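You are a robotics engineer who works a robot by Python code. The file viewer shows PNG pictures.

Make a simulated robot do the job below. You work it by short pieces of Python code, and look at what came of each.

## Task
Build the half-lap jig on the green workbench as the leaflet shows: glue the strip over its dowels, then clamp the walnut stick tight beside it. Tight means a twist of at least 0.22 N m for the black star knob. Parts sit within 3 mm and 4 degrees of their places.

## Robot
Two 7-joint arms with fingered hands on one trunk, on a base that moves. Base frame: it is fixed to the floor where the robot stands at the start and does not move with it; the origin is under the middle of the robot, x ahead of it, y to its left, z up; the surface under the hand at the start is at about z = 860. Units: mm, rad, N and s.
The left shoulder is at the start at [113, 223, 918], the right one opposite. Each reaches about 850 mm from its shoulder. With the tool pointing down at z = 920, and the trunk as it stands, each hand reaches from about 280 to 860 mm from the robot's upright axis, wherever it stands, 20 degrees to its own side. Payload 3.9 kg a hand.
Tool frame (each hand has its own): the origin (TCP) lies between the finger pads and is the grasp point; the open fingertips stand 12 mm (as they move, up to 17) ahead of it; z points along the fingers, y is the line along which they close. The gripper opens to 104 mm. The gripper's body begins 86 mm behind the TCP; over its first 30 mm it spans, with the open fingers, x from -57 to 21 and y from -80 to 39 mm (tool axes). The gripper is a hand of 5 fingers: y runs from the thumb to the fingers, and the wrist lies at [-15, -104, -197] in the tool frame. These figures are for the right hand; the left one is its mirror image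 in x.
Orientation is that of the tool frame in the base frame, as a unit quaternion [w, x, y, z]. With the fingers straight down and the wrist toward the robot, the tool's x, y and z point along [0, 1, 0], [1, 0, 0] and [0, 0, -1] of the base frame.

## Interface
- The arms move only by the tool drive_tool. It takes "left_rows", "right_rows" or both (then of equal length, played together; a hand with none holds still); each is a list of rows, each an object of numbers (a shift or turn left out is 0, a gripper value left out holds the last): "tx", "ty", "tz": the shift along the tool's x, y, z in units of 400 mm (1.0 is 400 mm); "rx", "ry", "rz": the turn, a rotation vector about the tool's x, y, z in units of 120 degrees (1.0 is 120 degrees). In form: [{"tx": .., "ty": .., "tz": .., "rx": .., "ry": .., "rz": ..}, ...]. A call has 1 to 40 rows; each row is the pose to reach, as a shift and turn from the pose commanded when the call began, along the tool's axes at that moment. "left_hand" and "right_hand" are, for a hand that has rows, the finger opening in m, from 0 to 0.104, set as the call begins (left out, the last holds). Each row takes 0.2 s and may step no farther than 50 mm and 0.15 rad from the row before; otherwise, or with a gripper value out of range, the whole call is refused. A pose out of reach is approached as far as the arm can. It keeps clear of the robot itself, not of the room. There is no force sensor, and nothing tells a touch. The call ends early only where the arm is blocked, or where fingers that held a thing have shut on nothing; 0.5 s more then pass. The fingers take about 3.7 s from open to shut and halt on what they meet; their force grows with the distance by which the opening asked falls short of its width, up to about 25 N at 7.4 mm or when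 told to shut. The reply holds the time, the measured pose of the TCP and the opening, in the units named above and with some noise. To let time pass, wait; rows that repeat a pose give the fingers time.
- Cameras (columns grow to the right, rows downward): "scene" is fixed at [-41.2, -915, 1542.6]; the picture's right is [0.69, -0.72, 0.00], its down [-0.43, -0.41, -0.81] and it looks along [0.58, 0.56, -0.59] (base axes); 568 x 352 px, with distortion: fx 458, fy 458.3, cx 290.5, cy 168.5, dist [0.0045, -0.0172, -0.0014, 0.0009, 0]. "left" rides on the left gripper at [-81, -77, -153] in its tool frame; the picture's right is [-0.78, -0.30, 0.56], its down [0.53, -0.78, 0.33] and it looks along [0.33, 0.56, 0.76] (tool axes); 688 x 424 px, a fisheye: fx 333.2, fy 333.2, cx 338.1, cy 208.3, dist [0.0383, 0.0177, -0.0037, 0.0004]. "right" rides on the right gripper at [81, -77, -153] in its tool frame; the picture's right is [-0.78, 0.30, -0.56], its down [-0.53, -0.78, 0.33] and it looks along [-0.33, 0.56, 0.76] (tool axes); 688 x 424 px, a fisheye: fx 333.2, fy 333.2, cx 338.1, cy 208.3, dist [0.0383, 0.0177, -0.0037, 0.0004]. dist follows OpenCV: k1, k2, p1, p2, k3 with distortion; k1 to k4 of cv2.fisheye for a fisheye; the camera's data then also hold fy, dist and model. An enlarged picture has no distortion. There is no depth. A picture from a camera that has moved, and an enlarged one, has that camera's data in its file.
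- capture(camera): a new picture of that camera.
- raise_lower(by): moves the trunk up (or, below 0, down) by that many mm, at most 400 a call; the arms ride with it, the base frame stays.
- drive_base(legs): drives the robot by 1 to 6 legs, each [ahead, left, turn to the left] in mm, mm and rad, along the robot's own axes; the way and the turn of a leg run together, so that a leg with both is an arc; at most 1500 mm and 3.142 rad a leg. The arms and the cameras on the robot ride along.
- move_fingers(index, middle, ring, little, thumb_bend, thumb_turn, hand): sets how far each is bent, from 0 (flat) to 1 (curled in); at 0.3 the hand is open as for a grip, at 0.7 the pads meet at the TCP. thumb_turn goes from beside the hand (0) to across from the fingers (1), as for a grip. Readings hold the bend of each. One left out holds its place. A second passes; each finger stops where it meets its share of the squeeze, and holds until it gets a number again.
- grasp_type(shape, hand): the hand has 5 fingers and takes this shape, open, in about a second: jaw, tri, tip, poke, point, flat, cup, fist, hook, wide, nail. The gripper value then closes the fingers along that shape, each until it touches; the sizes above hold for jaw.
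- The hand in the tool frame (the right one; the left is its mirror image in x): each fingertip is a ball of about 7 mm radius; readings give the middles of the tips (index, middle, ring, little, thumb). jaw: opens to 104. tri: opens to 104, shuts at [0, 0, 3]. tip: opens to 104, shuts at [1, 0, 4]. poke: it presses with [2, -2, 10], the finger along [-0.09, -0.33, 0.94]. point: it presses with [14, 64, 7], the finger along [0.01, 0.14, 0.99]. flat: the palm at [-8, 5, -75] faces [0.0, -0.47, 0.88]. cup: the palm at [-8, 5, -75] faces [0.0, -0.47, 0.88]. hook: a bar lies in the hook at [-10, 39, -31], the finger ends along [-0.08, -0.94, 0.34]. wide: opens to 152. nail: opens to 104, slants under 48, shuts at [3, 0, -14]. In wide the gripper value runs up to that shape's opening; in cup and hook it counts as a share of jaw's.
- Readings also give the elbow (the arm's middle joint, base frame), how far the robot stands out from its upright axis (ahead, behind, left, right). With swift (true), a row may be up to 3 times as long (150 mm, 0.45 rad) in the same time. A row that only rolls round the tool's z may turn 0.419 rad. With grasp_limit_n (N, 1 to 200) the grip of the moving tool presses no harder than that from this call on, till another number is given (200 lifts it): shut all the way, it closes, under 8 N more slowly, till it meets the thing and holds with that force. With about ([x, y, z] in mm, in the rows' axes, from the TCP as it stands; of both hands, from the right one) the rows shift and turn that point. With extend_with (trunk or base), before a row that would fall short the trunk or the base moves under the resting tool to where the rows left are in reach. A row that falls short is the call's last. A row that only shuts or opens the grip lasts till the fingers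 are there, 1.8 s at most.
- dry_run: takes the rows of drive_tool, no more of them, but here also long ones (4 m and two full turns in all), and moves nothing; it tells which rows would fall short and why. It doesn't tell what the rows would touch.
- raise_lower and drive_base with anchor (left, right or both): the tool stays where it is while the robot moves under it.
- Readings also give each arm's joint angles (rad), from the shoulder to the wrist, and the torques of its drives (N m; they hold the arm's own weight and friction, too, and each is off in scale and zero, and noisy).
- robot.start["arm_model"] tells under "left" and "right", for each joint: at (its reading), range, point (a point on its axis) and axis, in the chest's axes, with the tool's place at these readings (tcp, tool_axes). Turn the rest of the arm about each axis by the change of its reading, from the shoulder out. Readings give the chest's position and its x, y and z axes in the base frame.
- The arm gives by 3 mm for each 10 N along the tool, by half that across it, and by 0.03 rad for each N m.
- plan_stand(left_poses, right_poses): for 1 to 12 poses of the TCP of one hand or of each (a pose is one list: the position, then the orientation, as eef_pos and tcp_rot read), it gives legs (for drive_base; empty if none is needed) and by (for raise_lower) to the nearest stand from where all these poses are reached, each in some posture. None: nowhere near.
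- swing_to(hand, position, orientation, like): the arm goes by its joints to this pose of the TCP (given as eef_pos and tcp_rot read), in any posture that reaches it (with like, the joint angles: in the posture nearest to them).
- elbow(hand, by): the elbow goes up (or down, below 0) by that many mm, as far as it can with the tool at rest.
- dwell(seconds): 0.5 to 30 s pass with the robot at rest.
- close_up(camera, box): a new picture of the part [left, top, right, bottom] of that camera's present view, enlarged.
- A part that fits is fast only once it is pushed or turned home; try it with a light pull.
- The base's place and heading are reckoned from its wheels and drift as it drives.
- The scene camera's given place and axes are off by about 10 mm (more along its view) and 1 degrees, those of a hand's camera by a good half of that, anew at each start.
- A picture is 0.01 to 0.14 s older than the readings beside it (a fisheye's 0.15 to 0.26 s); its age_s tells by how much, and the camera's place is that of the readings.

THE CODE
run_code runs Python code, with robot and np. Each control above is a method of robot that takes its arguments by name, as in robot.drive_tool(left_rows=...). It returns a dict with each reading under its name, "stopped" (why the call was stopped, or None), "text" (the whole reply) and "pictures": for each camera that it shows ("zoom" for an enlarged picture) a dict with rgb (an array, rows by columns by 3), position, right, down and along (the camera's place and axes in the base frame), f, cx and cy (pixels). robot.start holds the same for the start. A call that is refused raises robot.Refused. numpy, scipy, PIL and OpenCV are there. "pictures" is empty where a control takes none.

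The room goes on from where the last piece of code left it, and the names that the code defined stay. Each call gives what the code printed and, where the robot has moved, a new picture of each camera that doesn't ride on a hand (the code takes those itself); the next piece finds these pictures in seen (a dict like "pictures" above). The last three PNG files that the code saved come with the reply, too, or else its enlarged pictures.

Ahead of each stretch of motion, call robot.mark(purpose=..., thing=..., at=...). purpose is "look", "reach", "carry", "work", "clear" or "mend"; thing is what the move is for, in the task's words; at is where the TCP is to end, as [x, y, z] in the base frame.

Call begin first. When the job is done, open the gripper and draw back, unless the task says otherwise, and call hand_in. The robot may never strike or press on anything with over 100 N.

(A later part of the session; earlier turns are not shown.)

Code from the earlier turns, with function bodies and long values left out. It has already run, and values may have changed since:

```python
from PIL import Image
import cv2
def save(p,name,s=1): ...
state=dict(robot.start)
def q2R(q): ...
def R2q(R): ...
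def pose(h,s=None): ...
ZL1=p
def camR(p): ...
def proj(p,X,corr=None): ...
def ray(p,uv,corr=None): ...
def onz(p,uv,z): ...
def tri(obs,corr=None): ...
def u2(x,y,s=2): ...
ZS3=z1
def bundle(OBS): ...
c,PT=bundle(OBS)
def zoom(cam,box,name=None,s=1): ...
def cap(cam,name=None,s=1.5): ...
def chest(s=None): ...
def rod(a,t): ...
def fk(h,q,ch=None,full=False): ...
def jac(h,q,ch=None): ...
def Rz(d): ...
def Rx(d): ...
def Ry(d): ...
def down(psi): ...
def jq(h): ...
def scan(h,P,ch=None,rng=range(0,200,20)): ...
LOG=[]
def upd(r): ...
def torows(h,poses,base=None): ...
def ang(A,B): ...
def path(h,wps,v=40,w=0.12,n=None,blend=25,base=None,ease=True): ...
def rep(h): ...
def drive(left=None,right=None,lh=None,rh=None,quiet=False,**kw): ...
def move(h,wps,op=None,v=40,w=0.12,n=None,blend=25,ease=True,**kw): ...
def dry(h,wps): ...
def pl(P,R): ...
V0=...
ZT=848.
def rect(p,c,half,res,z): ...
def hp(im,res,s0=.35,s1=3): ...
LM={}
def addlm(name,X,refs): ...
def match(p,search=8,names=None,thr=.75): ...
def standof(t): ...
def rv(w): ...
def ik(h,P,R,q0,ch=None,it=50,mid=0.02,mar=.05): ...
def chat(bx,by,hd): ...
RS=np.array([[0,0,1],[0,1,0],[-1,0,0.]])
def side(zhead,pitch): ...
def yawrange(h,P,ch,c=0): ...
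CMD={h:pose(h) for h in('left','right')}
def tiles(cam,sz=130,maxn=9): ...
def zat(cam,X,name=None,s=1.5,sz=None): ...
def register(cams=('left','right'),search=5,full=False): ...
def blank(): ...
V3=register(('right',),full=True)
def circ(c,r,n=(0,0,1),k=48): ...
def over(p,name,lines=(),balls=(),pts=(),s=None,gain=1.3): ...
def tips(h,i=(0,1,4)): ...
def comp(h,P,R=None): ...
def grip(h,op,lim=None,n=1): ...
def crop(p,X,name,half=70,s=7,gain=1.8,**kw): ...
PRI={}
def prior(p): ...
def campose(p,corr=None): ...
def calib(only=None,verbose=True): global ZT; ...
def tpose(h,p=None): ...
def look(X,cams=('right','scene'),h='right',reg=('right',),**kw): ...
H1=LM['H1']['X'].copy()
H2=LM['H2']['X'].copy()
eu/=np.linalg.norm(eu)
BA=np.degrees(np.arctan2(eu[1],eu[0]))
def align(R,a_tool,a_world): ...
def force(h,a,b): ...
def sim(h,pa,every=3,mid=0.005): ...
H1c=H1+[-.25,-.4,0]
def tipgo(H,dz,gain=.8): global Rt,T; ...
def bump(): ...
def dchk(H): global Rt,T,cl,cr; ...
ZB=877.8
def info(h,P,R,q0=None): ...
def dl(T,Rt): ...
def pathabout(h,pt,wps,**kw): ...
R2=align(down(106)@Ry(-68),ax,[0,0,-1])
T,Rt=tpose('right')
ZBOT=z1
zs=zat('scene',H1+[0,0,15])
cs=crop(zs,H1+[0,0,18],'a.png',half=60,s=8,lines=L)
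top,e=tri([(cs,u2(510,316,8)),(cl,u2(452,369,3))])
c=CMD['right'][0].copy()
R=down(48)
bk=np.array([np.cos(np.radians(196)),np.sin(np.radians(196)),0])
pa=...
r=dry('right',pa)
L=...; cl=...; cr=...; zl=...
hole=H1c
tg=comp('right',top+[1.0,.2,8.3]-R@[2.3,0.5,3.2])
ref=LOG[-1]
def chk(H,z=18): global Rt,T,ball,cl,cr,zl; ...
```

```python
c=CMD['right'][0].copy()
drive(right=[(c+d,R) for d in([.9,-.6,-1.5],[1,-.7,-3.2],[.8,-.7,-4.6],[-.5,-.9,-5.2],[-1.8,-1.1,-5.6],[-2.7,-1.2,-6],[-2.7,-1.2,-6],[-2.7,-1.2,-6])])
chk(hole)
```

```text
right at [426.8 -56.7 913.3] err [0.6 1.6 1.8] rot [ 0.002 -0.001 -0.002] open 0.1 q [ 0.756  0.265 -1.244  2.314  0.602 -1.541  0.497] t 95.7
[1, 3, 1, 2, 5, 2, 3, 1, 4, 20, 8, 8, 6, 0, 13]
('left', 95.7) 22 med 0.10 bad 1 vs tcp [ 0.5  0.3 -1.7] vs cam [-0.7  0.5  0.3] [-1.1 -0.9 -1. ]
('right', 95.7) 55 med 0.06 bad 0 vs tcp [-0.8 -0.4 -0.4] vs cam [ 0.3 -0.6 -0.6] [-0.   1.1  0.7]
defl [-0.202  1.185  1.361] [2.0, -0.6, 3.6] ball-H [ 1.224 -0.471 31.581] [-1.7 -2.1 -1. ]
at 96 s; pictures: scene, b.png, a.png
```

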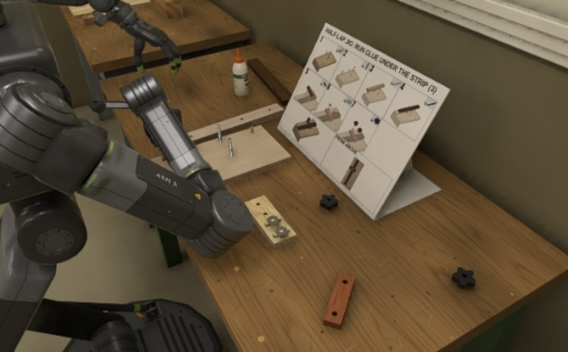

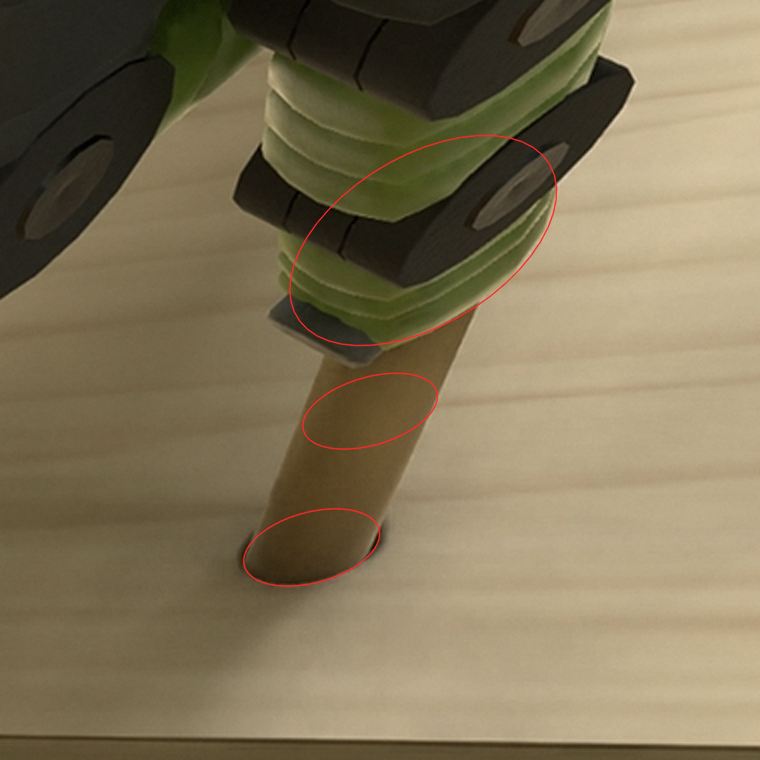

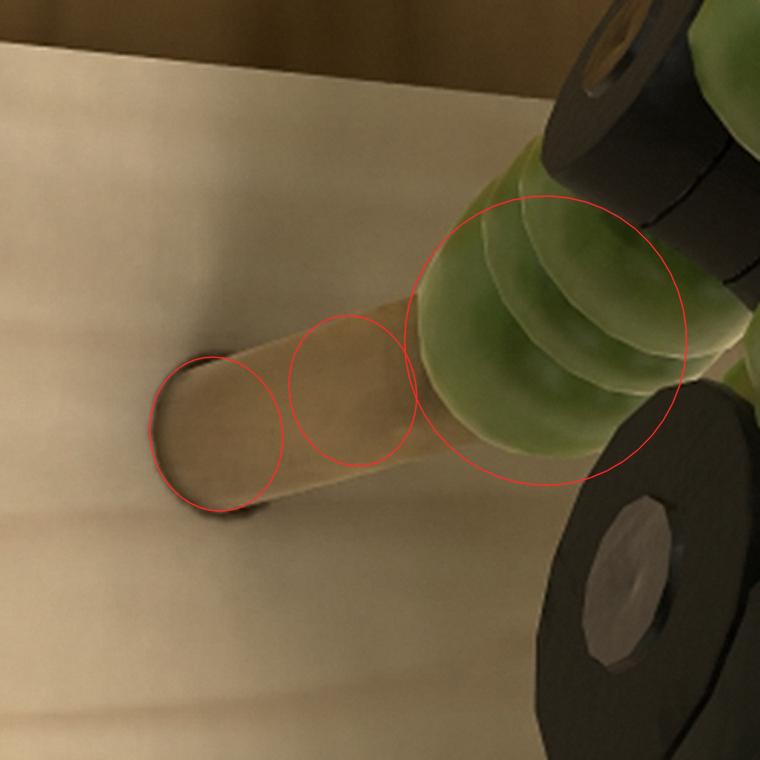

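```python
c=CMD['right'][0].copy(); y=R[:,1]
drive(right=[(c+[0,0,-z]+y*z*.08,R) for z in(1.5,3,4.5,6,7.5,7.5,7.5)])
chk(hole)
```

```text
right at [425.8 -57.1 909. ] err [-0.8  0.8  5. ] rot [ 0.007 -0.005  0.001] open 0.1 q [ 0.745  0.269 -1.251  2.309  0.59  -1.524  0.49 ] t 97.6
[2, 3, 1, 2, 4, 2, 3, 1, 1, 20, 8, 11, 12, 0]
('left', 97.6) 19 med 0.09 bad 0 vs tcp [ 0.5  0.3 -1.5] vs cam [-0.6  0.5  0.4] [-0.9 -0.7 -0.6]
('right', 97.6) 51 med 0.08 bad 0 vs tcp [ 0.4  1.1 -0.5] vs cam [0.7 0.6 2.4] [0.2 0.5 0.3]
defl [-0.471  1.901  4.505] [2.0, -0.6, 3.6] ball-H [ 1.365  0.707 27.224] [ -1.   -0.9 -10.7]
at 98 s; pictures: scene, b.png, a.png
```

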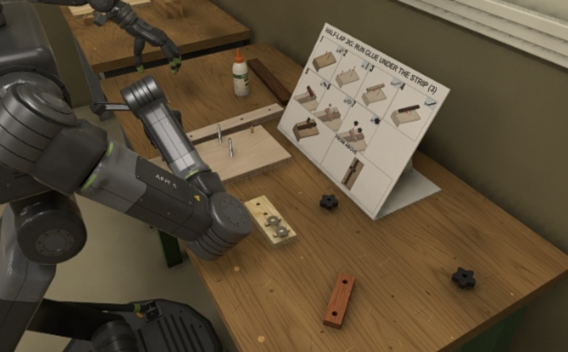

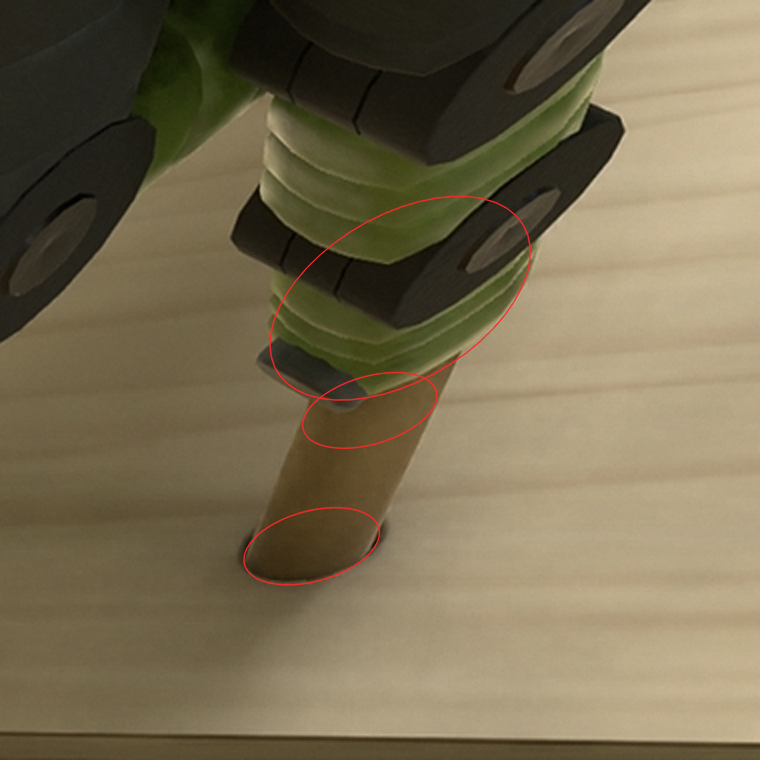

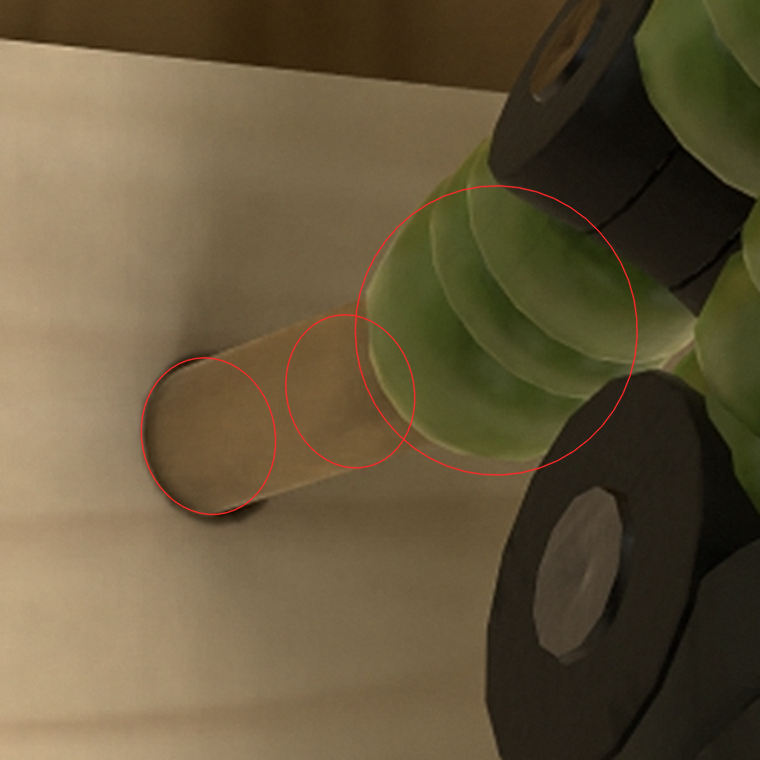

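```python
c=CMD['right'][0].copy()
drive(right=[(c+[0,-.1*z,-z],R) for z in(2,4,6,8,10,12,12,12)])
chk(hole)
def fake(h,P,R):
    p=dict(cap(h)); p['t']=9e5+len(PRI); PRI[(h,p['t'])]=(np.array(P,float),R); return p
for P,psi in[((500,-260,960),50),((500,-260,960),70),((520,-270,940),72),((540,-290,940),85)]:
    p=fake('right',P,down(psi)); print(P,psi,campose(p)[0].round(),proj(p,np.array([H1-eu*30,H1,PT['S1'],H2,H2+eu*30])).round().tolist())
```

```text
right at [426.8 -56.8 901.1] err [0.2 2.3 9.1] rot [ 0.012 -0.009 -0.002] open 0.1 q [ 0.731  0.284 -1.258  2.299  0.574 -1.491  0.478] t 99.7
[2, 3, 1, 2, 4, 2, 3, 1, 4, 20, 6, 10, 11, 0]
('left', 99.7) 22 med 0.10 bad 0 vs tcp [1.  0.4 0.3] vs cam [0.4 0.1 0.8] [-2.2 -1.2 -1.3]
('right', 99.7) 47 med 0.08 bad 0 vs tcp [ 0.9 -0.1  0.4] vs cam [-0.4  0.3 -0. ] [0.8 0.6 0.6]
defl [1.047 2.134 9.52 ] [2.0, -0.6, 3.6] ball-H [ 2.904 -0.238 20.234] [ -2.9  -1.7 -20.6]
(500, -260, 960) 50 [ 386. -261. 1118.] [[124.0, 69.0], [156.0, 78.0], [332.0, 97.0], [375.0, 153.0], [395.0, 160.0]]
(500, -260, 960) 70 [ 393. -300. 1118.] [[208.0, 56.0], [232.0, 73.0], [383.0, 131.0], [412.0, 199.0], [429.0, 212.0]]
(520, -270, 940) 72 [ 415. -314. 1098.] [[205.0, 29.0], [230.0, 46.0], [385.0, 108.0], [415.0, 185.0], [433.0, 200.0]]
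(540, -290, 940) 85 [ 447. -357. 1098.] [[252.0, 18.0], [271.0, 36.0], [402.0, 110.0], [423.0, 196.0], [440.0, 214.0]]
at 100 s; pictures: scene, b.png, a.png
```

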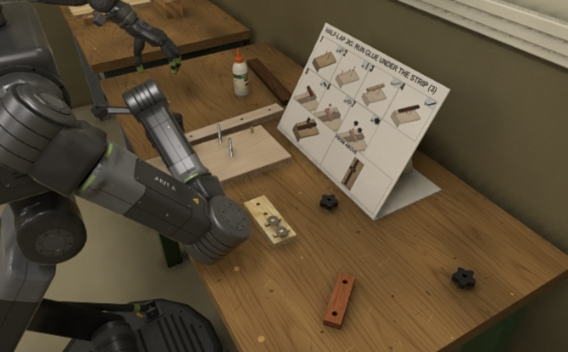

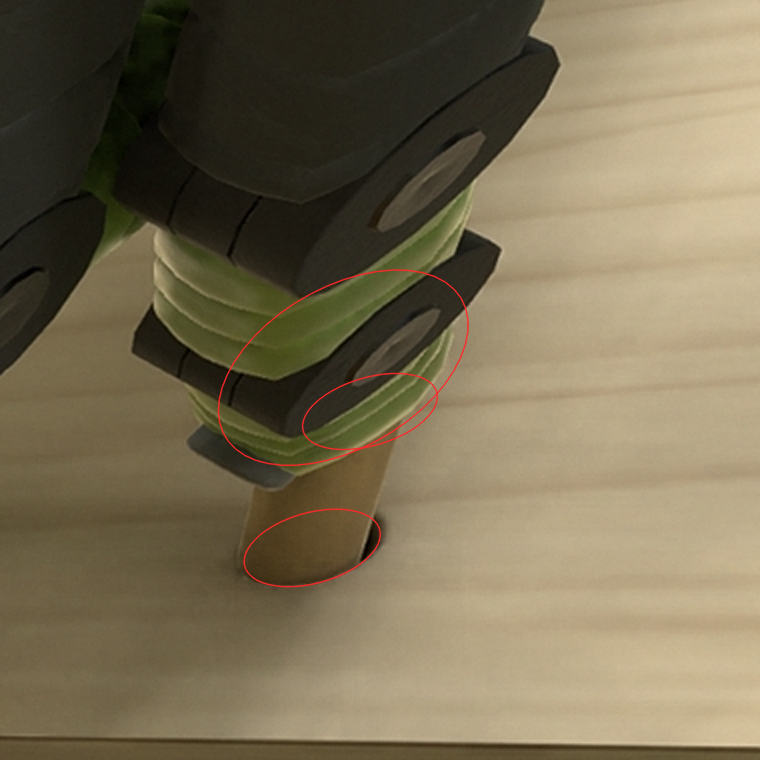

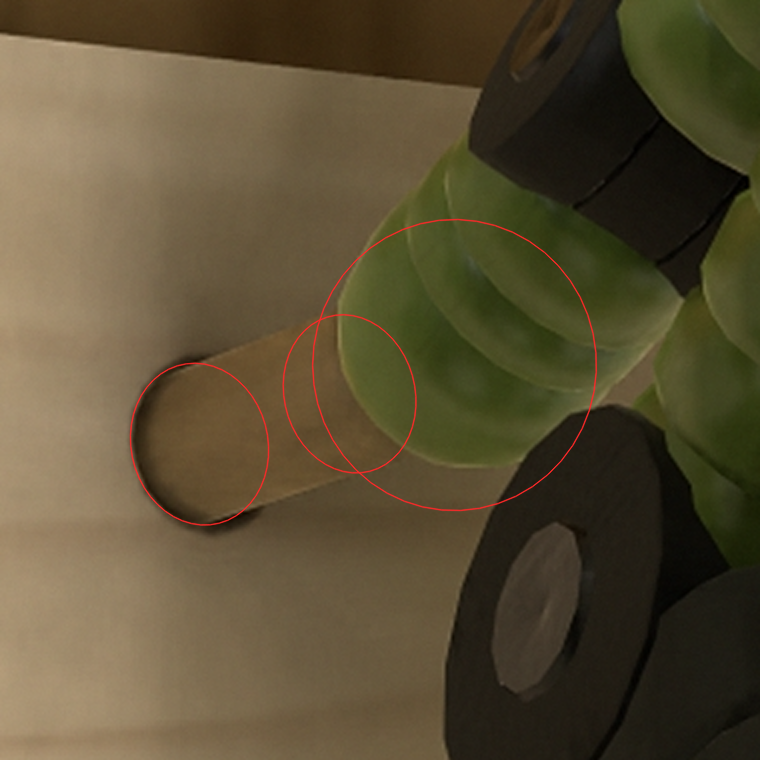

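```python
c=CMD['right'][0].copy()
drive(right=[(c+[-x,0,0],R) for x in(1.2,2.4,2.4,2.4)]); chk(hole); over(cl,'c.png',s=1.5)
robot.mark(purpose='clear',thing='second dowel',at=[500,-265,960])
c=CMD['right'][0].copy()
move('right',[(c+[1,1,10],R),(c+[1,1,45],R),((500,-265,960),down(52))],v=25,blend=15)
upd(robot.dwell(seconds=.5)); register()
def mosaic(ims,name):
    h=max(i.shape[0] for i in ims); Image.fromarray(np.hstack([np.pad(i,((0,h-i.shape[0]),(0,4),(0,0))) for i in ims])).save(name)
DC={}
for H,nm in((H1c,'a'),(H2,'b')):
    L=[circ(H+[0,0,17],2.8),circ(H,4.2)]
    DC[nm]=[crop(zat(c,H+[0,0,9],sz=70),H+[0,0,9],None,half=90,s=3,gain=1.3,lines=L) for c in('left','right')]; mosaic([q['im'] for q in DC[nm]],nm+'.png')
```

```text
right at [426.4 -58.1 901.3] err [2.2 1.  9.3] rot [ 0.013 -0.009 -0.002] open 0.1 q [ 0.728  0.288 -1.262  2.306  0.565 -1.491  0.482] t 101.4
[2, 3, 1, 2, 4, 2, 3, 1, 4, 19, 6, 10, 11, 0]
('left', 101.4) 22 med 0.09 bad 0 vs tcp [1.6 0.7 0.6] vs cam [ 0.9  0.5 -0.1] [-1.2 -0.9 -0.1]
('right', 101.4) 46 med 0.08 bad 0 vs tcp [ 1.2  1.7 -0.9] vs cam [ 0.4 -0.8  1.1] [-0.7 -0.4 -0.2]
defl [3.352 2.659 8.412] [2.5, -2.7, 1.8] ball-H [ 1.019 -0.956 20.89 ] [ -5.6  -4.3 -17.9]
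right at [ 501.1 -265.4  960.9] err [ 1.1 -0.4  0.9] rot [ 0.001 -0.004 -0.005] open 0.1 q [ 0.841  0.768 -0.815  2.149  1.276 -1.337 -0.108] t 105.3
[2, 5, 1, 4, 5, 2, 1, 2, 2, 4, 6, 2, 2, 4, 0, 1, 0]
('right', 105.8) 19 med 0.08 bad 1 vs tcp [-0.7  2.1 -0.9] vs cam [ 0.4 -1.1  1.3] [-0.4 -0.7  0.6]
('left', 105.8) 24 med 0.09 bad 0 vs tcp [-0.5  0.9 -1.3] vs cam [0.3 1.4 0.1] [-0.8 -1.1 -0.7]
at 106 s; pictures: scene, c.png, a.png, b.png
```

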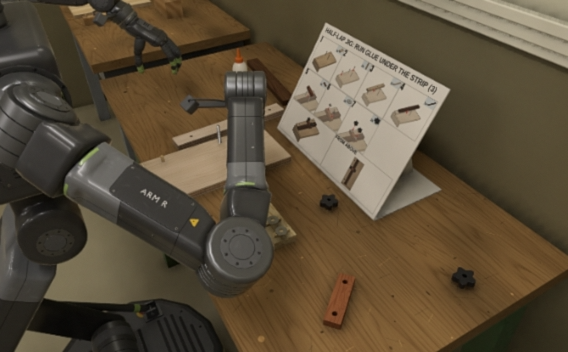

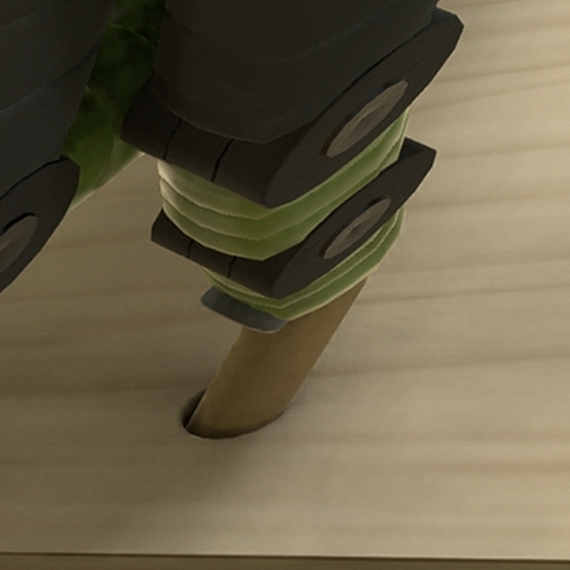

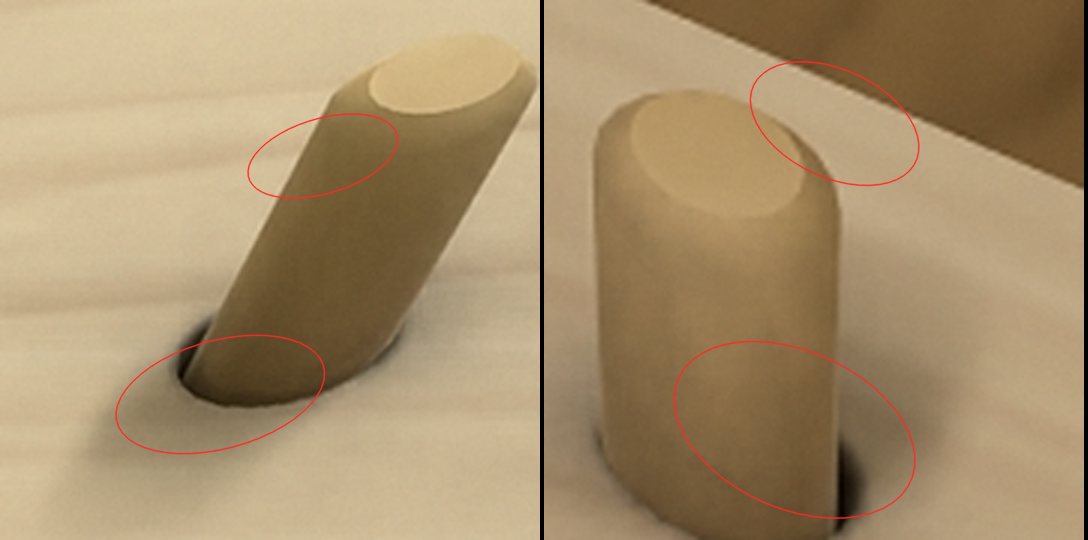

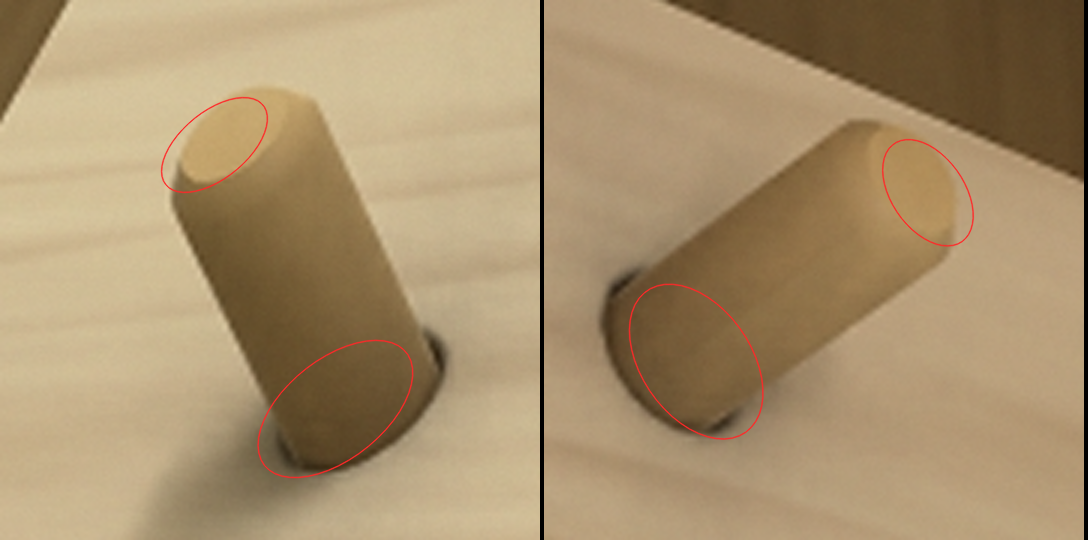

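```python
from scipy.optimize import minimize
from scipy.ndimage import map_coordinates
for n in('H1','H2'): LM[n]['off']=True
# board frame: origin at original near hole, axes eu, ev
O0=H1.copy(); O0[2]=ZB; A0=np.radians(BA)
def B2W(uvz,bp):
    uvz=np.array(uvz,float); return uvz@rv(np.array([0,0,bp[2]])).T+[bp[0],bp[1],ZB]
def W2B(X,bp): return (np.array(X,float)-[bp[0],bp[1],ZB])@rv(np.array([0,0,bp[2]]))
BP0=np.array([O0[0],O0[1],A0]); BP=BP0.copy()
gu=np.arange(-62,286,.4); gv=np.arange(-152,26,.4); GU,GV=np.meshgrid(gu,gv); GP=np.c_[GU.ravel(),GV.ravel(),np.zeros(GU.size)]
def brect(p,bp):
    X=B2W(GP,bp); C,R=campose(p); uv=proj(p,X).astype(np.float32); H,W=p['rgb'].shape[:2]
    ok=((uv[:,0]>=0)&(uv[:,0]<=W-1)&(uv[:,1]>=0)&(uv[:,1]<=H-1)&((X-C)@R[:,2]>10)).reshape(GU.shape)
    return cv2.remap(np.asarray(p['rgb']).astype(np.float32),uv[:,0].reshape(GU.shape),uv[:,1].reshape(GU.shape),cv2.INTER_LINEAR,borderMode=cv2.BORDER_REPLICATE),ok
BREF=np.zeros(GU.shape,np.float32); BRGB=np.zeros(GU.shape+(3,),np.float32)
for p in(ZL1,V0[2],V0[3],V0[0]):
    im,ok=brect(p,BP0); ok=cv2.erode(ok.astype(np.uint8),np.ones((9,9),np.uint8))>0; BREF[ok]=hp(im,.4,.5,2)[ok]; BRGB[ok]=im[ok]
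BREF=np.clip(BREF,-.03,.03)*((GU>-54)&(GU<276)&(GV>-143)&(GV<17))
Image.fromarray(BRGB[::-1].astype(np.uint8)).save('a.png')
for n in('B_fl','B_fr','B_nl','B_nr','S1','S2'): print(n,W2B(PT[n],BP0))
def btrack(cams=('left','right'),pts=((-45,-20),(-45,-110),(90,-60),(240,-40),(240,-110)),rng=5):
    global BP
    ps=[]
    for c in cams:
        f=cap(c)
        for u,v in pts:
            X=B2W([u,v,0],BP); uv=proj(f,X); H,W=f['rgb'].shape[:2]
            if -20<uv[0]<W+20 and -20<uv[1]<H+20: ps.append(zat(c,X,sz=130 if c!='scene' else 95))
    acc=np.zeros(GU.shape,np.float32)
    for p in ps:
        im,ok=brect(p,BP); h=hp(im,.4,.5,2); bad=cv2.dilate(((np.abs(h)>.25)|~ok).astype(np.uint8),np.ones((13,13),np.uint8))>0; acc+=np.clip(h,-.03,.03)*~bad
    def sc(x):
        a=x[2]/150; M=np.array([[np.cos(a),-np.sin(a),0],[np.sin(a),np.cos(a),0]]); c=np.array([(110+62)/.4,(152-60)/.4]); M[:,2]=c-M[:,:2]@c+x[:2]/.4
        w=cv2.warpAffine(acc,M,acc.shape[::-1],flags=cv2.INTER_CUBIC|cv2.WARP_INVERSE_MAP); return -(w*BREF).sum()/np.sqrt((acc**2).sum()*(BREF**2).sum())
    G=[np.array([a,b,c]) for a in np.arange(-rng,rng+.1,rng/2) for b in np.arange(-rng,rng+.1,1) for c in np.arange(-rng,rng+.1,1.25)]; v=[sc(g) for g in G]
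    o=min([minimize(sc,G[i],method='Nelder-Mead',options=dict(xatol=.02,fatol=1e-6,initial_simplex=G[i]+np.r_[np.zeros((1,3)),np.eye(3)*.7])) for i in np.argsort(v)[:4]],key=lambda o:o.fun)
    a=o.x[2]/150; c=np.array([110,-60,0]); t=c-rv(np.array([0,0,a]))@c+[o.x[0],o.x[1],0]; BP=np.r_[B2W(t,BP)[:2],BP[2]+a]
    print('board',BP[:2],np.degrees(BP[2]),'moved',o.x,'score',-o.fun,len(ps))
btrack()
print(onz(DC['a'][0],u2(292,352,3),ZB),B2W([0,0,0],BP),onz(DC['b'][0],u2(362,398,3),ZB),B2W([239.8,0,0],BP))
ims=[]
for n in('S1','S2'):
    for p in(V0[0],V3[-1]): 
        q=crop(p,PT[n],None,half=32,s=4,gain=1.2,lines=[circ(PT[n],2.8)]); ims.append(q)
SC=ims; mosaic([q['im'] for q in ims],'b.png')
ZBL=zat('left',(800,78,990),'c.png')
```

```text
B_fl [275.235  21.322  -1.019]
B_fr [ 275.142 -146.246   -0.93 ]
B_nl [-62.502  19.935   0.405]
B_nr [ -61.916 -147.533   -0.035]
S1 [150.019   0.055  51.118]
S2 [150.185 -69.664  51.502]
board [420.666 -58.381] -17.474810352701326 moved [-0.806 -2.487  1.578] score 0.6498486399650574 9
[420.013 -57.729 877.8  ] [420.666 -58.381 877.8  ] [ 649.671 -130.003  877.8  ] [ 649.399 -130.389  877.8  ]
at 106 s; pictures: a.png, b.png, c.png
```

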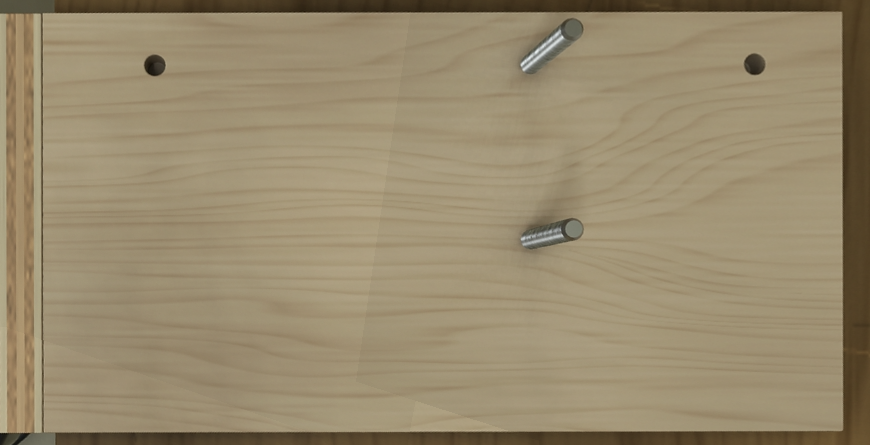

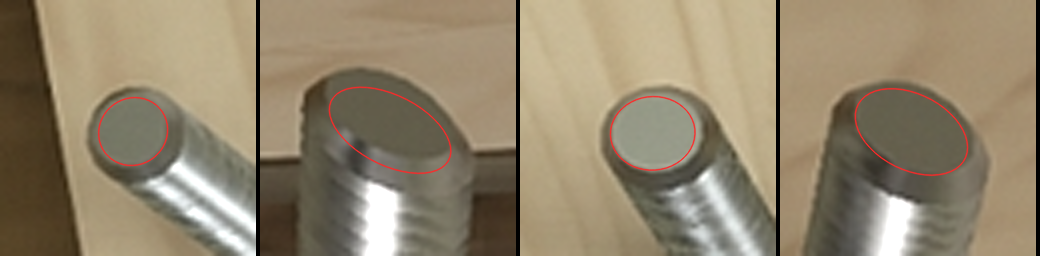

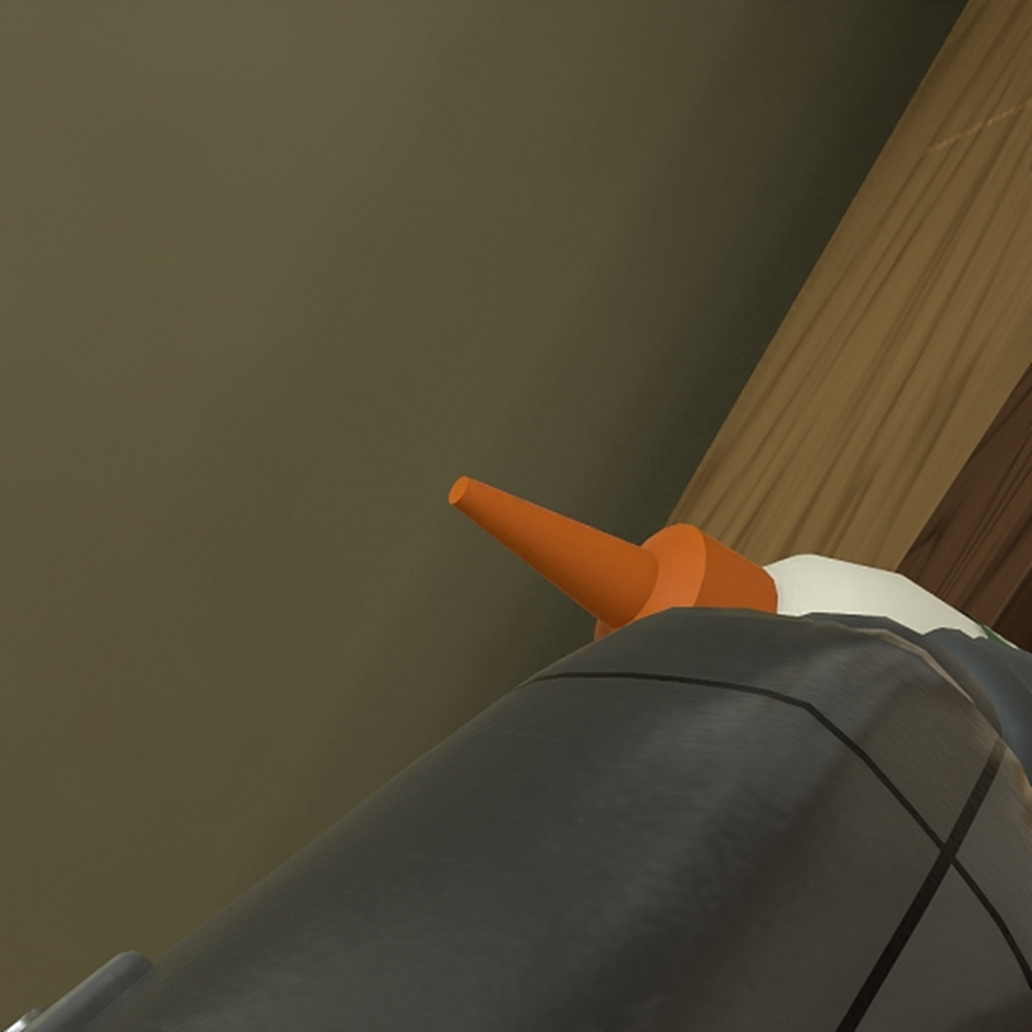

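```python
NZ,e=tri([(ZS3,u2(397,66)),(ZBL,u2(459,491,1.5)),(ZBOT,u2(849,463,1.5))]); print('nozzle',NZ,e)
C=campose(ZBOT)[0]; w=(NZ-C)*[1,1,0]; w/=np.linalg.norm(w)
for uv in[(300,157),(232,370),(615,265),(552,481),(662,303),(612,481),(683,345),(653,457),(737,360),(707,477),(742,398),(730,453),(851,453),(845,473)]:
    C,d=ray(ZBOT,u2(*uv,1.5)); X=C+d*((NZ-C)@w)/(d@w); print((round(np.linalg.norm((X-NZ)[:2]),1),round(X[2]-NZ[2],1)),end=' ')
print()
S1w,e=tri([(SC[0],u2(134,131,4)),(SC[1],u2(128,119,4))]); S2w,e2=tri([(SC[2],u2(137,131,4)),(SC[3],u2(131,130,4))]); print(W2B(S1w,BP0),W2B(S2w,BP0),e,e2)
AL=8; GH=66
def bottle_grasp(zh):
    R=side(zh,AL); return np.r_[NZ[:2],ZT+GH]-R@[0,0,0.5],R
Pg,Rg=bottle_grasp(-55); nzT=Rg.T@(NZ-Pg); nT=Rg.T@[0,0,1]; print(nzT,nT)
RI=np.array([[0,0,1],[0,-1,0],[1,0,0.]])
def inv(phi,beta): return Rz(phi)@Ry(beta-AL)@RI
HS=np.array([(-6,29,4,7),(-8,40,-12,10),(-10,48,-35,11),(-12,30,-75,12),(0,-30,3,8),(0,-45,-15,12),(-2,-50,-55,15),(-3,-45,-95,21),(17,0,-95,41),(15,-45,-125,42),(15,-65,-148,45),(15,-104,-197,62),(-85,-83,-161,22),(43,30,-15,7),(48,45,-45,10)],float)
def bprof(s): return np.interp(s,[0,26,30,43,51,63,143],[2,5.5,12,12,19,22.5,22.5])
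def clear(P,R):
    X=P+HS[:,:3]@R.T; r=HS[:,3]; Xb=W2B(X,BP)
    ring=np.concatenate([circ(P+R@(nzT-nT*s),bprof(s),R@nT,24) for s in np.r_[0:70:2,70:144:8]]); Bb=W2B(ring,BP); out=[(X[:,2]-r).min()-ZB]
    for u,v,h in((150,0,52),(150,-70,52),(0,0,17),(240,0,17)):
        f=lambda Y: np.hypot(np.maximum(np.hypot(Y[:,0]-u,Y[:,1]-v)-4,0),np.maximum(Y[:,2]-h,0))
        out+= [(f(Xb)-r).min(),f(Bb).min()]
    return np.array(out)
def vline(u): return -2-9*np.maximum.reduce([np.clip((30-np.abs(u-0))/20,0,1),np.clip((30-np.abs(u-240))/20,0,1),np.clip((48-np.abs(u-142))/22,0,1)])
us=np.arange(-32,263,4.)
for phi,beta in[(-75,30),(-65,32),(-85,28),(-75,34),(-55,36)]:
    R=inv(phi,beta); print(phi,beta,np.min([clear(B2W([u,vline(u),5],BP)-R@nzT,R) for u in us],0).round(1))
for zh in(-30,-45,-60,-75): info('left',*bottle_grasp(zh))
for u in(-32,150,262): R=inv(-70,31); info('left',B2W([u,-10,5],BP)-R@nzT,R)
```

```text
nozzle [ 803.844   75.389 1005.612] [0.26, 1.06, 1.18]
(np.float64(21.4), np.float64(-132.3)) (np.float64(22.2), np.float64(-130.9)) (np.float64(21.4), np.float64(-59.4)) (np.float64(22.4), np.float64(-59.3)) (np.float64(17.3), np.float64(-47.2)) (np.float64(18.7), np.float64(-47.1)) (np.float64(10.7), np.float64(-40.3)) (np.float64(11.9), np.float64(-40.0)) (np.float64(11.4), np.float64(-28.1)) (np.float64(12.1), np.float64(-27.8)) (np.float64(4.6), np.float64(-24.9)) (np.float64(6.3), np.float64(-24.4)) (np.float64(1.3), np.float64(0.9)) (np.float64(2.8), np.float64(0.7)) 
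[149.633  -0.371  52.22 ] [149.943 -70.038  52.123] [0.01, 0.01] [0.08, 0.08]
[-78.79    0.    -10.573] [-0.99   0.    -0.139]
-75 30 [33.6 15.7  5.3  8.9  6.4 52.4  5.2 50.6  5.2]
-65 32 [38.5 14.6  5.3  7.1  7.8 50.3  5.2 47.6  5.2]
-85 28 [28.6 16.8  5.4 11.4  6.3 52.3  5.2 51.6  5.2]
-75 34 [43.4 13.8  5.4  5.2  2.5 51.5  5.2 48.8  5.2]
-55 36 [48.1  8.7  5.3  4.   9.5 47.9  5.1 43.6  5.1]
[ 1.    0.94 -1.69  1.82  2.67  1.42  0.37] 0.2 elbow [ 501.  339. 1082.] u 371.0 wrist [580.  84. 939.] u 525.0 cam [ 643.   79. 1028.] u 587.0
[ 1.    1.08 -1.7   1.81  2.49  1.08  0.47] 0.0 elbow [ 480.  373. 1101.] u 341.0 wrist [590. 142. 939.] u 517.0 cam [ 650.  120. 1028.] u 580.0
[ 1.    1.16 -1.68  1.71  2.18  0.74  0.71] 0.0 elbow [ 466.  392. 1114.] u 321.0 wrist [614. 195. 939.] u 524.0 cam [ 667.  159. 1028.] u 585.0
[ 0.11  0.68 -0.07  1.54  1.83 -0.34  0.32] 0.1 elbow [363. 332. 947.] u 242.0 wrist [652. 240. 939.] u 545.0 cam [ 693.  191. 1028.] u 599.0
[ 1.28  1.15 -2.01  2.46  2.49 -0.13 -2.95] 3.6 elbow [ 484.  385. 1146.] u 341.0 wrist [ 442.  104. 1039.] u 388.0 cam [414.  92. 936.] u 365.0
[ 0.98  0.91 -1.3   1.9   2.32 -0.66 -2.63] 0.2 elbow [ 506.  331. 1080.] u 378.0 wrist [ 613.   50. 1042.] u 567.0 cam [588.  37. 936.] u 547.0
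[ 0.97  0.64 -1.08  1.42  2.26 -0.98 -2.66] 0.0 elbow [ 532.  254. 1050.] u 427.0 wrist [ 719.   16. 1042.] u 679.0 cam [695.   4. 936.] u 659.0
at 106 s; pictures: none, as the robot has not moved
```

```python
NZ=tri([(ZS3,u2(397,66)),(ZBL,u2(459,491,1.5))])[0]; print(NZ)
def bprof(s): return np.interp(s,[0,25,28,40,47,59,145],[2,5.5,12,12,18,22,22])
def fam(phi,p,rho): return Rz(phi)@Ry(p)@Rx(rho)@RS
GH=68
for zh,phi,be in[(-60,-68,31),(-50,-68,31),(-70,-68,31)]:
    Pg,Rg=bottle_grasp(zh); nzT=Rg.T@(NZ-Pg); nT=Rg.T@[0,0,1]; Ri=inv(phi,be)
    pre=Pg-Rg[:,2]*65
    seq=[((700,165,985),fam(zh,35,25)),(pre,Rg),(Pg,Rg),(Pg+[0,0,60],Rg),((750,20,1030),fam(zh,22,60)),((690,-70,1030),fam(phi,28,120)),(B2W([258,-6,50],BP)-Ri@nzT,Ri)]+[(B2W([u,vline(u),5],BP)-Ri@nzT,Ri) for u in(262,150,50,-30)]+[(B2W([-10,-6,50],BP)-Ri@nzT,Ri),((560,-50,1030),fam(phi,28,120)),((700,20,1030),fam(zh,22,60)),(Pg+[0,0,60],Rg),(Pg,Rg),(pre,Rg)]
    print(zh,phi); dry('left',seq)
print(np.min([clear(B2W([u,vline(u),5],BP)-Ri@nzT,Ri) for u in us],0).round(1))
Pg,Rg=bottle_grasp(-60); pre=Pg-Rg[:,2]*65
pa=path('left',[((700,165,985),fam(-60,35,25)),(pre+[0,0,6],Rg)]); sim('left',pa,mid=0)
```

```text
[ 804.352   76.017 1004.832]
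-60 -68
every row is in reach
left fingertips at the last pose, as now bent (base frame): [[815.0, 154.0, 943.0], [814.0, 156.0, 927.0], [812.0, 162.0, 911.0], [804.0, 176.0, 897.0], [732.0, 108.0, 938.0]]
-50 -68
every row is in reach
left fingertips at the last pose, as now bent (base frame): [[802.0, 155.0, 943.0], [801.0, 157.0, 927.0], [797.0, 162.0, 911.0], [787.0, 174.0, 897.0], [728.0, 95.0, 938.0]]
-70 -68
left hand would fall short: row 2, 3, 4, 5, 6, 7, 8, 9, 10, 11, 12, 13, 14, 15, 16, 17 (row 2: joint 3, 5 at its end (1 is at the shoulder); short by 100.0 mm and 0.646 rad; another posture of the arm reaches the last pose; with extend_with the robot looks for a place from which the rows are in reach)
left fingertips at the last pose, as now bent (base frame): [[828.0, 151.0, 944.0], [828.0, 153.0, 927.0], [826.0, 159.0, 911.0], [821.0, 175.0, 897.0], [738.0, 120.0, 938.0]]
[33.7 12.9  5.3  6.1  8.2 48.3  5.2 46.   5.2]
0 [591. 170. 985.] [ 1.27  1.76 -1.36  2.29  1.56 -0.8  -0.02] 0.0 elbow [ 321.  473. 1217.] wrist [ 535.  261. 1181.]
3 [608. 169. 985.] [ 1.26  1.8  -1.42  2.25  1.6  -0.62  0.04] 0.0 elbow [ 311.  475. 1220.] wrist [ 536.  281. 1165.]
6 [638. 168. 985.] [ 1.24  1.82 -1.53  2.2   1.57 -0.3   0.25] 0.0 elbow [ 304.  476. 1222.] wrist [ 535.  302. 1131.]
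9 [667. 167. 985.] [ 1.65  1.82 -2.01  2.17  0.84 -0.14  1.13] 0.0 elbow [ 298.  477. 1187.] wrist [ 530.  306. 1093.]
12 [696. 165. 985.] [ 2.14  1.86 -2.54  2.15 -0.32 -0.25  2.42] 0.0 elbow [ 298.  472. 1142.] wrist [ 526.  293. 1056.]
15 [734. 150. 965.] [ 2.09  1.72 -2.55  2.11 -0.48 -0.37  2.98] 43.3 elbow [ 337.  469. 1168.] wrist [ 544.  280. 1054.]
18 [766. 135. 947.] [ 2.15  1.71 -2.55  2.08 -0.2  -0.32  2.98] 94.8 elbow [ 340.  468. 1167.] wrist [ 559.  285. 1066.]
20 [772. 132. 943.] [ 2.16  1.71 -2.55  2.07 -0.14 -0.31  2.98] 104.8 elbow [ 340.  468. 1167.] wrist [ 562.  287. 1068.]
at 106 s; pictures: scene
```

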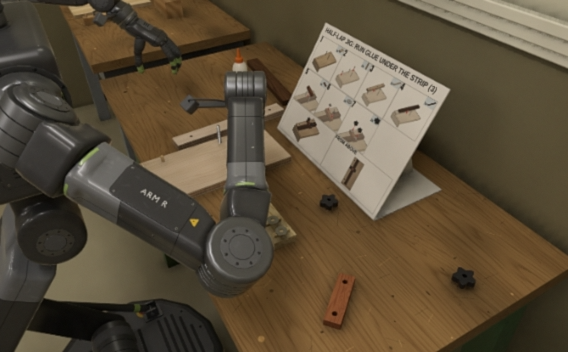

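```python
ZH=-50
Pg,Rg=bottle_grasp(ZH); nzT=Rg.T@(NZ-Pg); nT=Rg.T@[0,0,1]; pre=Pg-Rg[:,2]*70+[0,0,15]
q1=info('left',pre,Rg,[1.05,1.3,-1.65,2.0,2.3,.8,.4]); q0=jq('left')
for s in np.linspace(0,1,11):
    P,R=fk('left',q0+(q1-q0)*s); X=P+HS[:,:3]@R.T; print(P.round(),(X[:,2]-HS[:,3]).min().round(),(np.linalg.norm(X[:,:2]-NZ[:2],axis=1)-HS[:,3]).min().round())
```

```text
[ 0.92  1.34 -1.65  1.98  2.33  0.94  0.56] 0.0 elbow [ 426.  427. 1139.] u 273.0 wrist [553. 214. 965.] u 459.0 cam [ 610.  187. 1054.] u 522.0
[591. 177. 987.] 976.0 167.0
[601. 139. 987.] 973.0 145.0
[613. 107. 991.] 974.0 125.0
[629.  83. 997.] 978.0 108.0
[ 647.   66. 1003.] 983.0 92.0
[ 668.   58. 1006.] 986.0 78.0
[ 691.   58. 1005.] 978.0 64.0
[713.  66. 999.] 966.0 47.0
[733.  81. 988.] 949.0 37.0
[749. 103. 973.] 927.0 39.0
[759. 129. 953.] 902.0 64.0
at 106 s; pictures: none, as the robot has not moved
```

```python
pre=Pg-Rg[:,2]*115+[0,0,15]
q1=info('left',pre,Rg,q1); m=1e9
for s in np.linspace(0,1,21):
    P,R=fk('left',q0+(q1-q0)*s); X=P+HS[:,:3]@R.T; m=min(m,(np.linalg.norm(X[:,:2]-NZ[:2],axis=1)-HS[:,3]).min())
print(m)
robot.mark(purpose='reach',thing='glue bottle',at=Pg.round().tolist())
r=upd(robot.swing_to(hand='left',position=pre.tolist(),orientation=R2q(Rg),like=q1.tolist())); CMD['left']=(pre,Rg); print(r['stopped']); rep('left'); print(state['left_elbow'])
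pa=path('left',[(Pg-Rg[:,2]*40+[0,0,3],Rg),(Pg,Rg)],v=18)
drive(left=pa+[pa[-1]]*2,lh=74); print(state['left_elbow'],state['left_fingertips'])
register(); T,Rt=tpose('left'); print('bottle in tool',Rt.T@(np.r_[NZ[:2],ZT+GH]-T))
zs=zat('scene',Pg+[0,0,20]); over(zs,'a.png',balls=tips('left',range(5)),pts=[NZ]); zr=zat('right',Pg+[0,0,20]); over(zr,'b.png',balls=tips('left',range(5)),pts=[NZ]); cap('left','c.png');
```

```text
[ 0.86  1.46 -1.65  2.05  2.24  0.94  0.65] 0.0 elbow [ 397.  447. 1162.] u 239.0 wrist [524. 248. 972.] u 421.0 cam [ 582.  222. 1061.] u 484.0
68.39706873881188
None
left at [730.7 164.  958.1] err [-0.1  0.4 -1. ] rot [ 0.001 -0.002 -0.004] open 78.9 q [ 0.904  1.468 -1.691  2.042  2.225  0.939  0.667] t 109.1
[398.3, 441.0, 1164.4]
left at [802.2  76.6 926.7] err [-1.8  0.2 -1.4] rot [ 0.001 -0.002 -0.004] open 75.8 q [ 0.871  1.127 -1.531  1.794  2.386  0.915  0.478] t 112.0
[462.2, 384.3, 1100.2] [[-5.8, 44.6, 4.0], [11.2, 43.2, 3.8], [27.2, 45.1, -0.2], [43.0, 45.7, -14.1], [-0.5, -44.5, 3.2]]
[6, 1, 0, 5, 0, 4, 6, 2, 2, 1, 0, 5]
('right', 112.0) 20 med 0.07 bad 0 vs tcp [-0.   0.7 -0.8] vs cam [-0.1  0.1  0.3] [0.8 0.4 0.4]
('left', 112.0) 12 med 0.05 bad 0 vs tcp [ 1.1 -0.7  0.9] vs cam [ 2.1 -1.  -0. ] [ 0.7  0.7 -1.4]
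bottle in tool [-0.57   0.897  0.559]
at 112 s; pictures: scene, a.png, b.png, c.png
```

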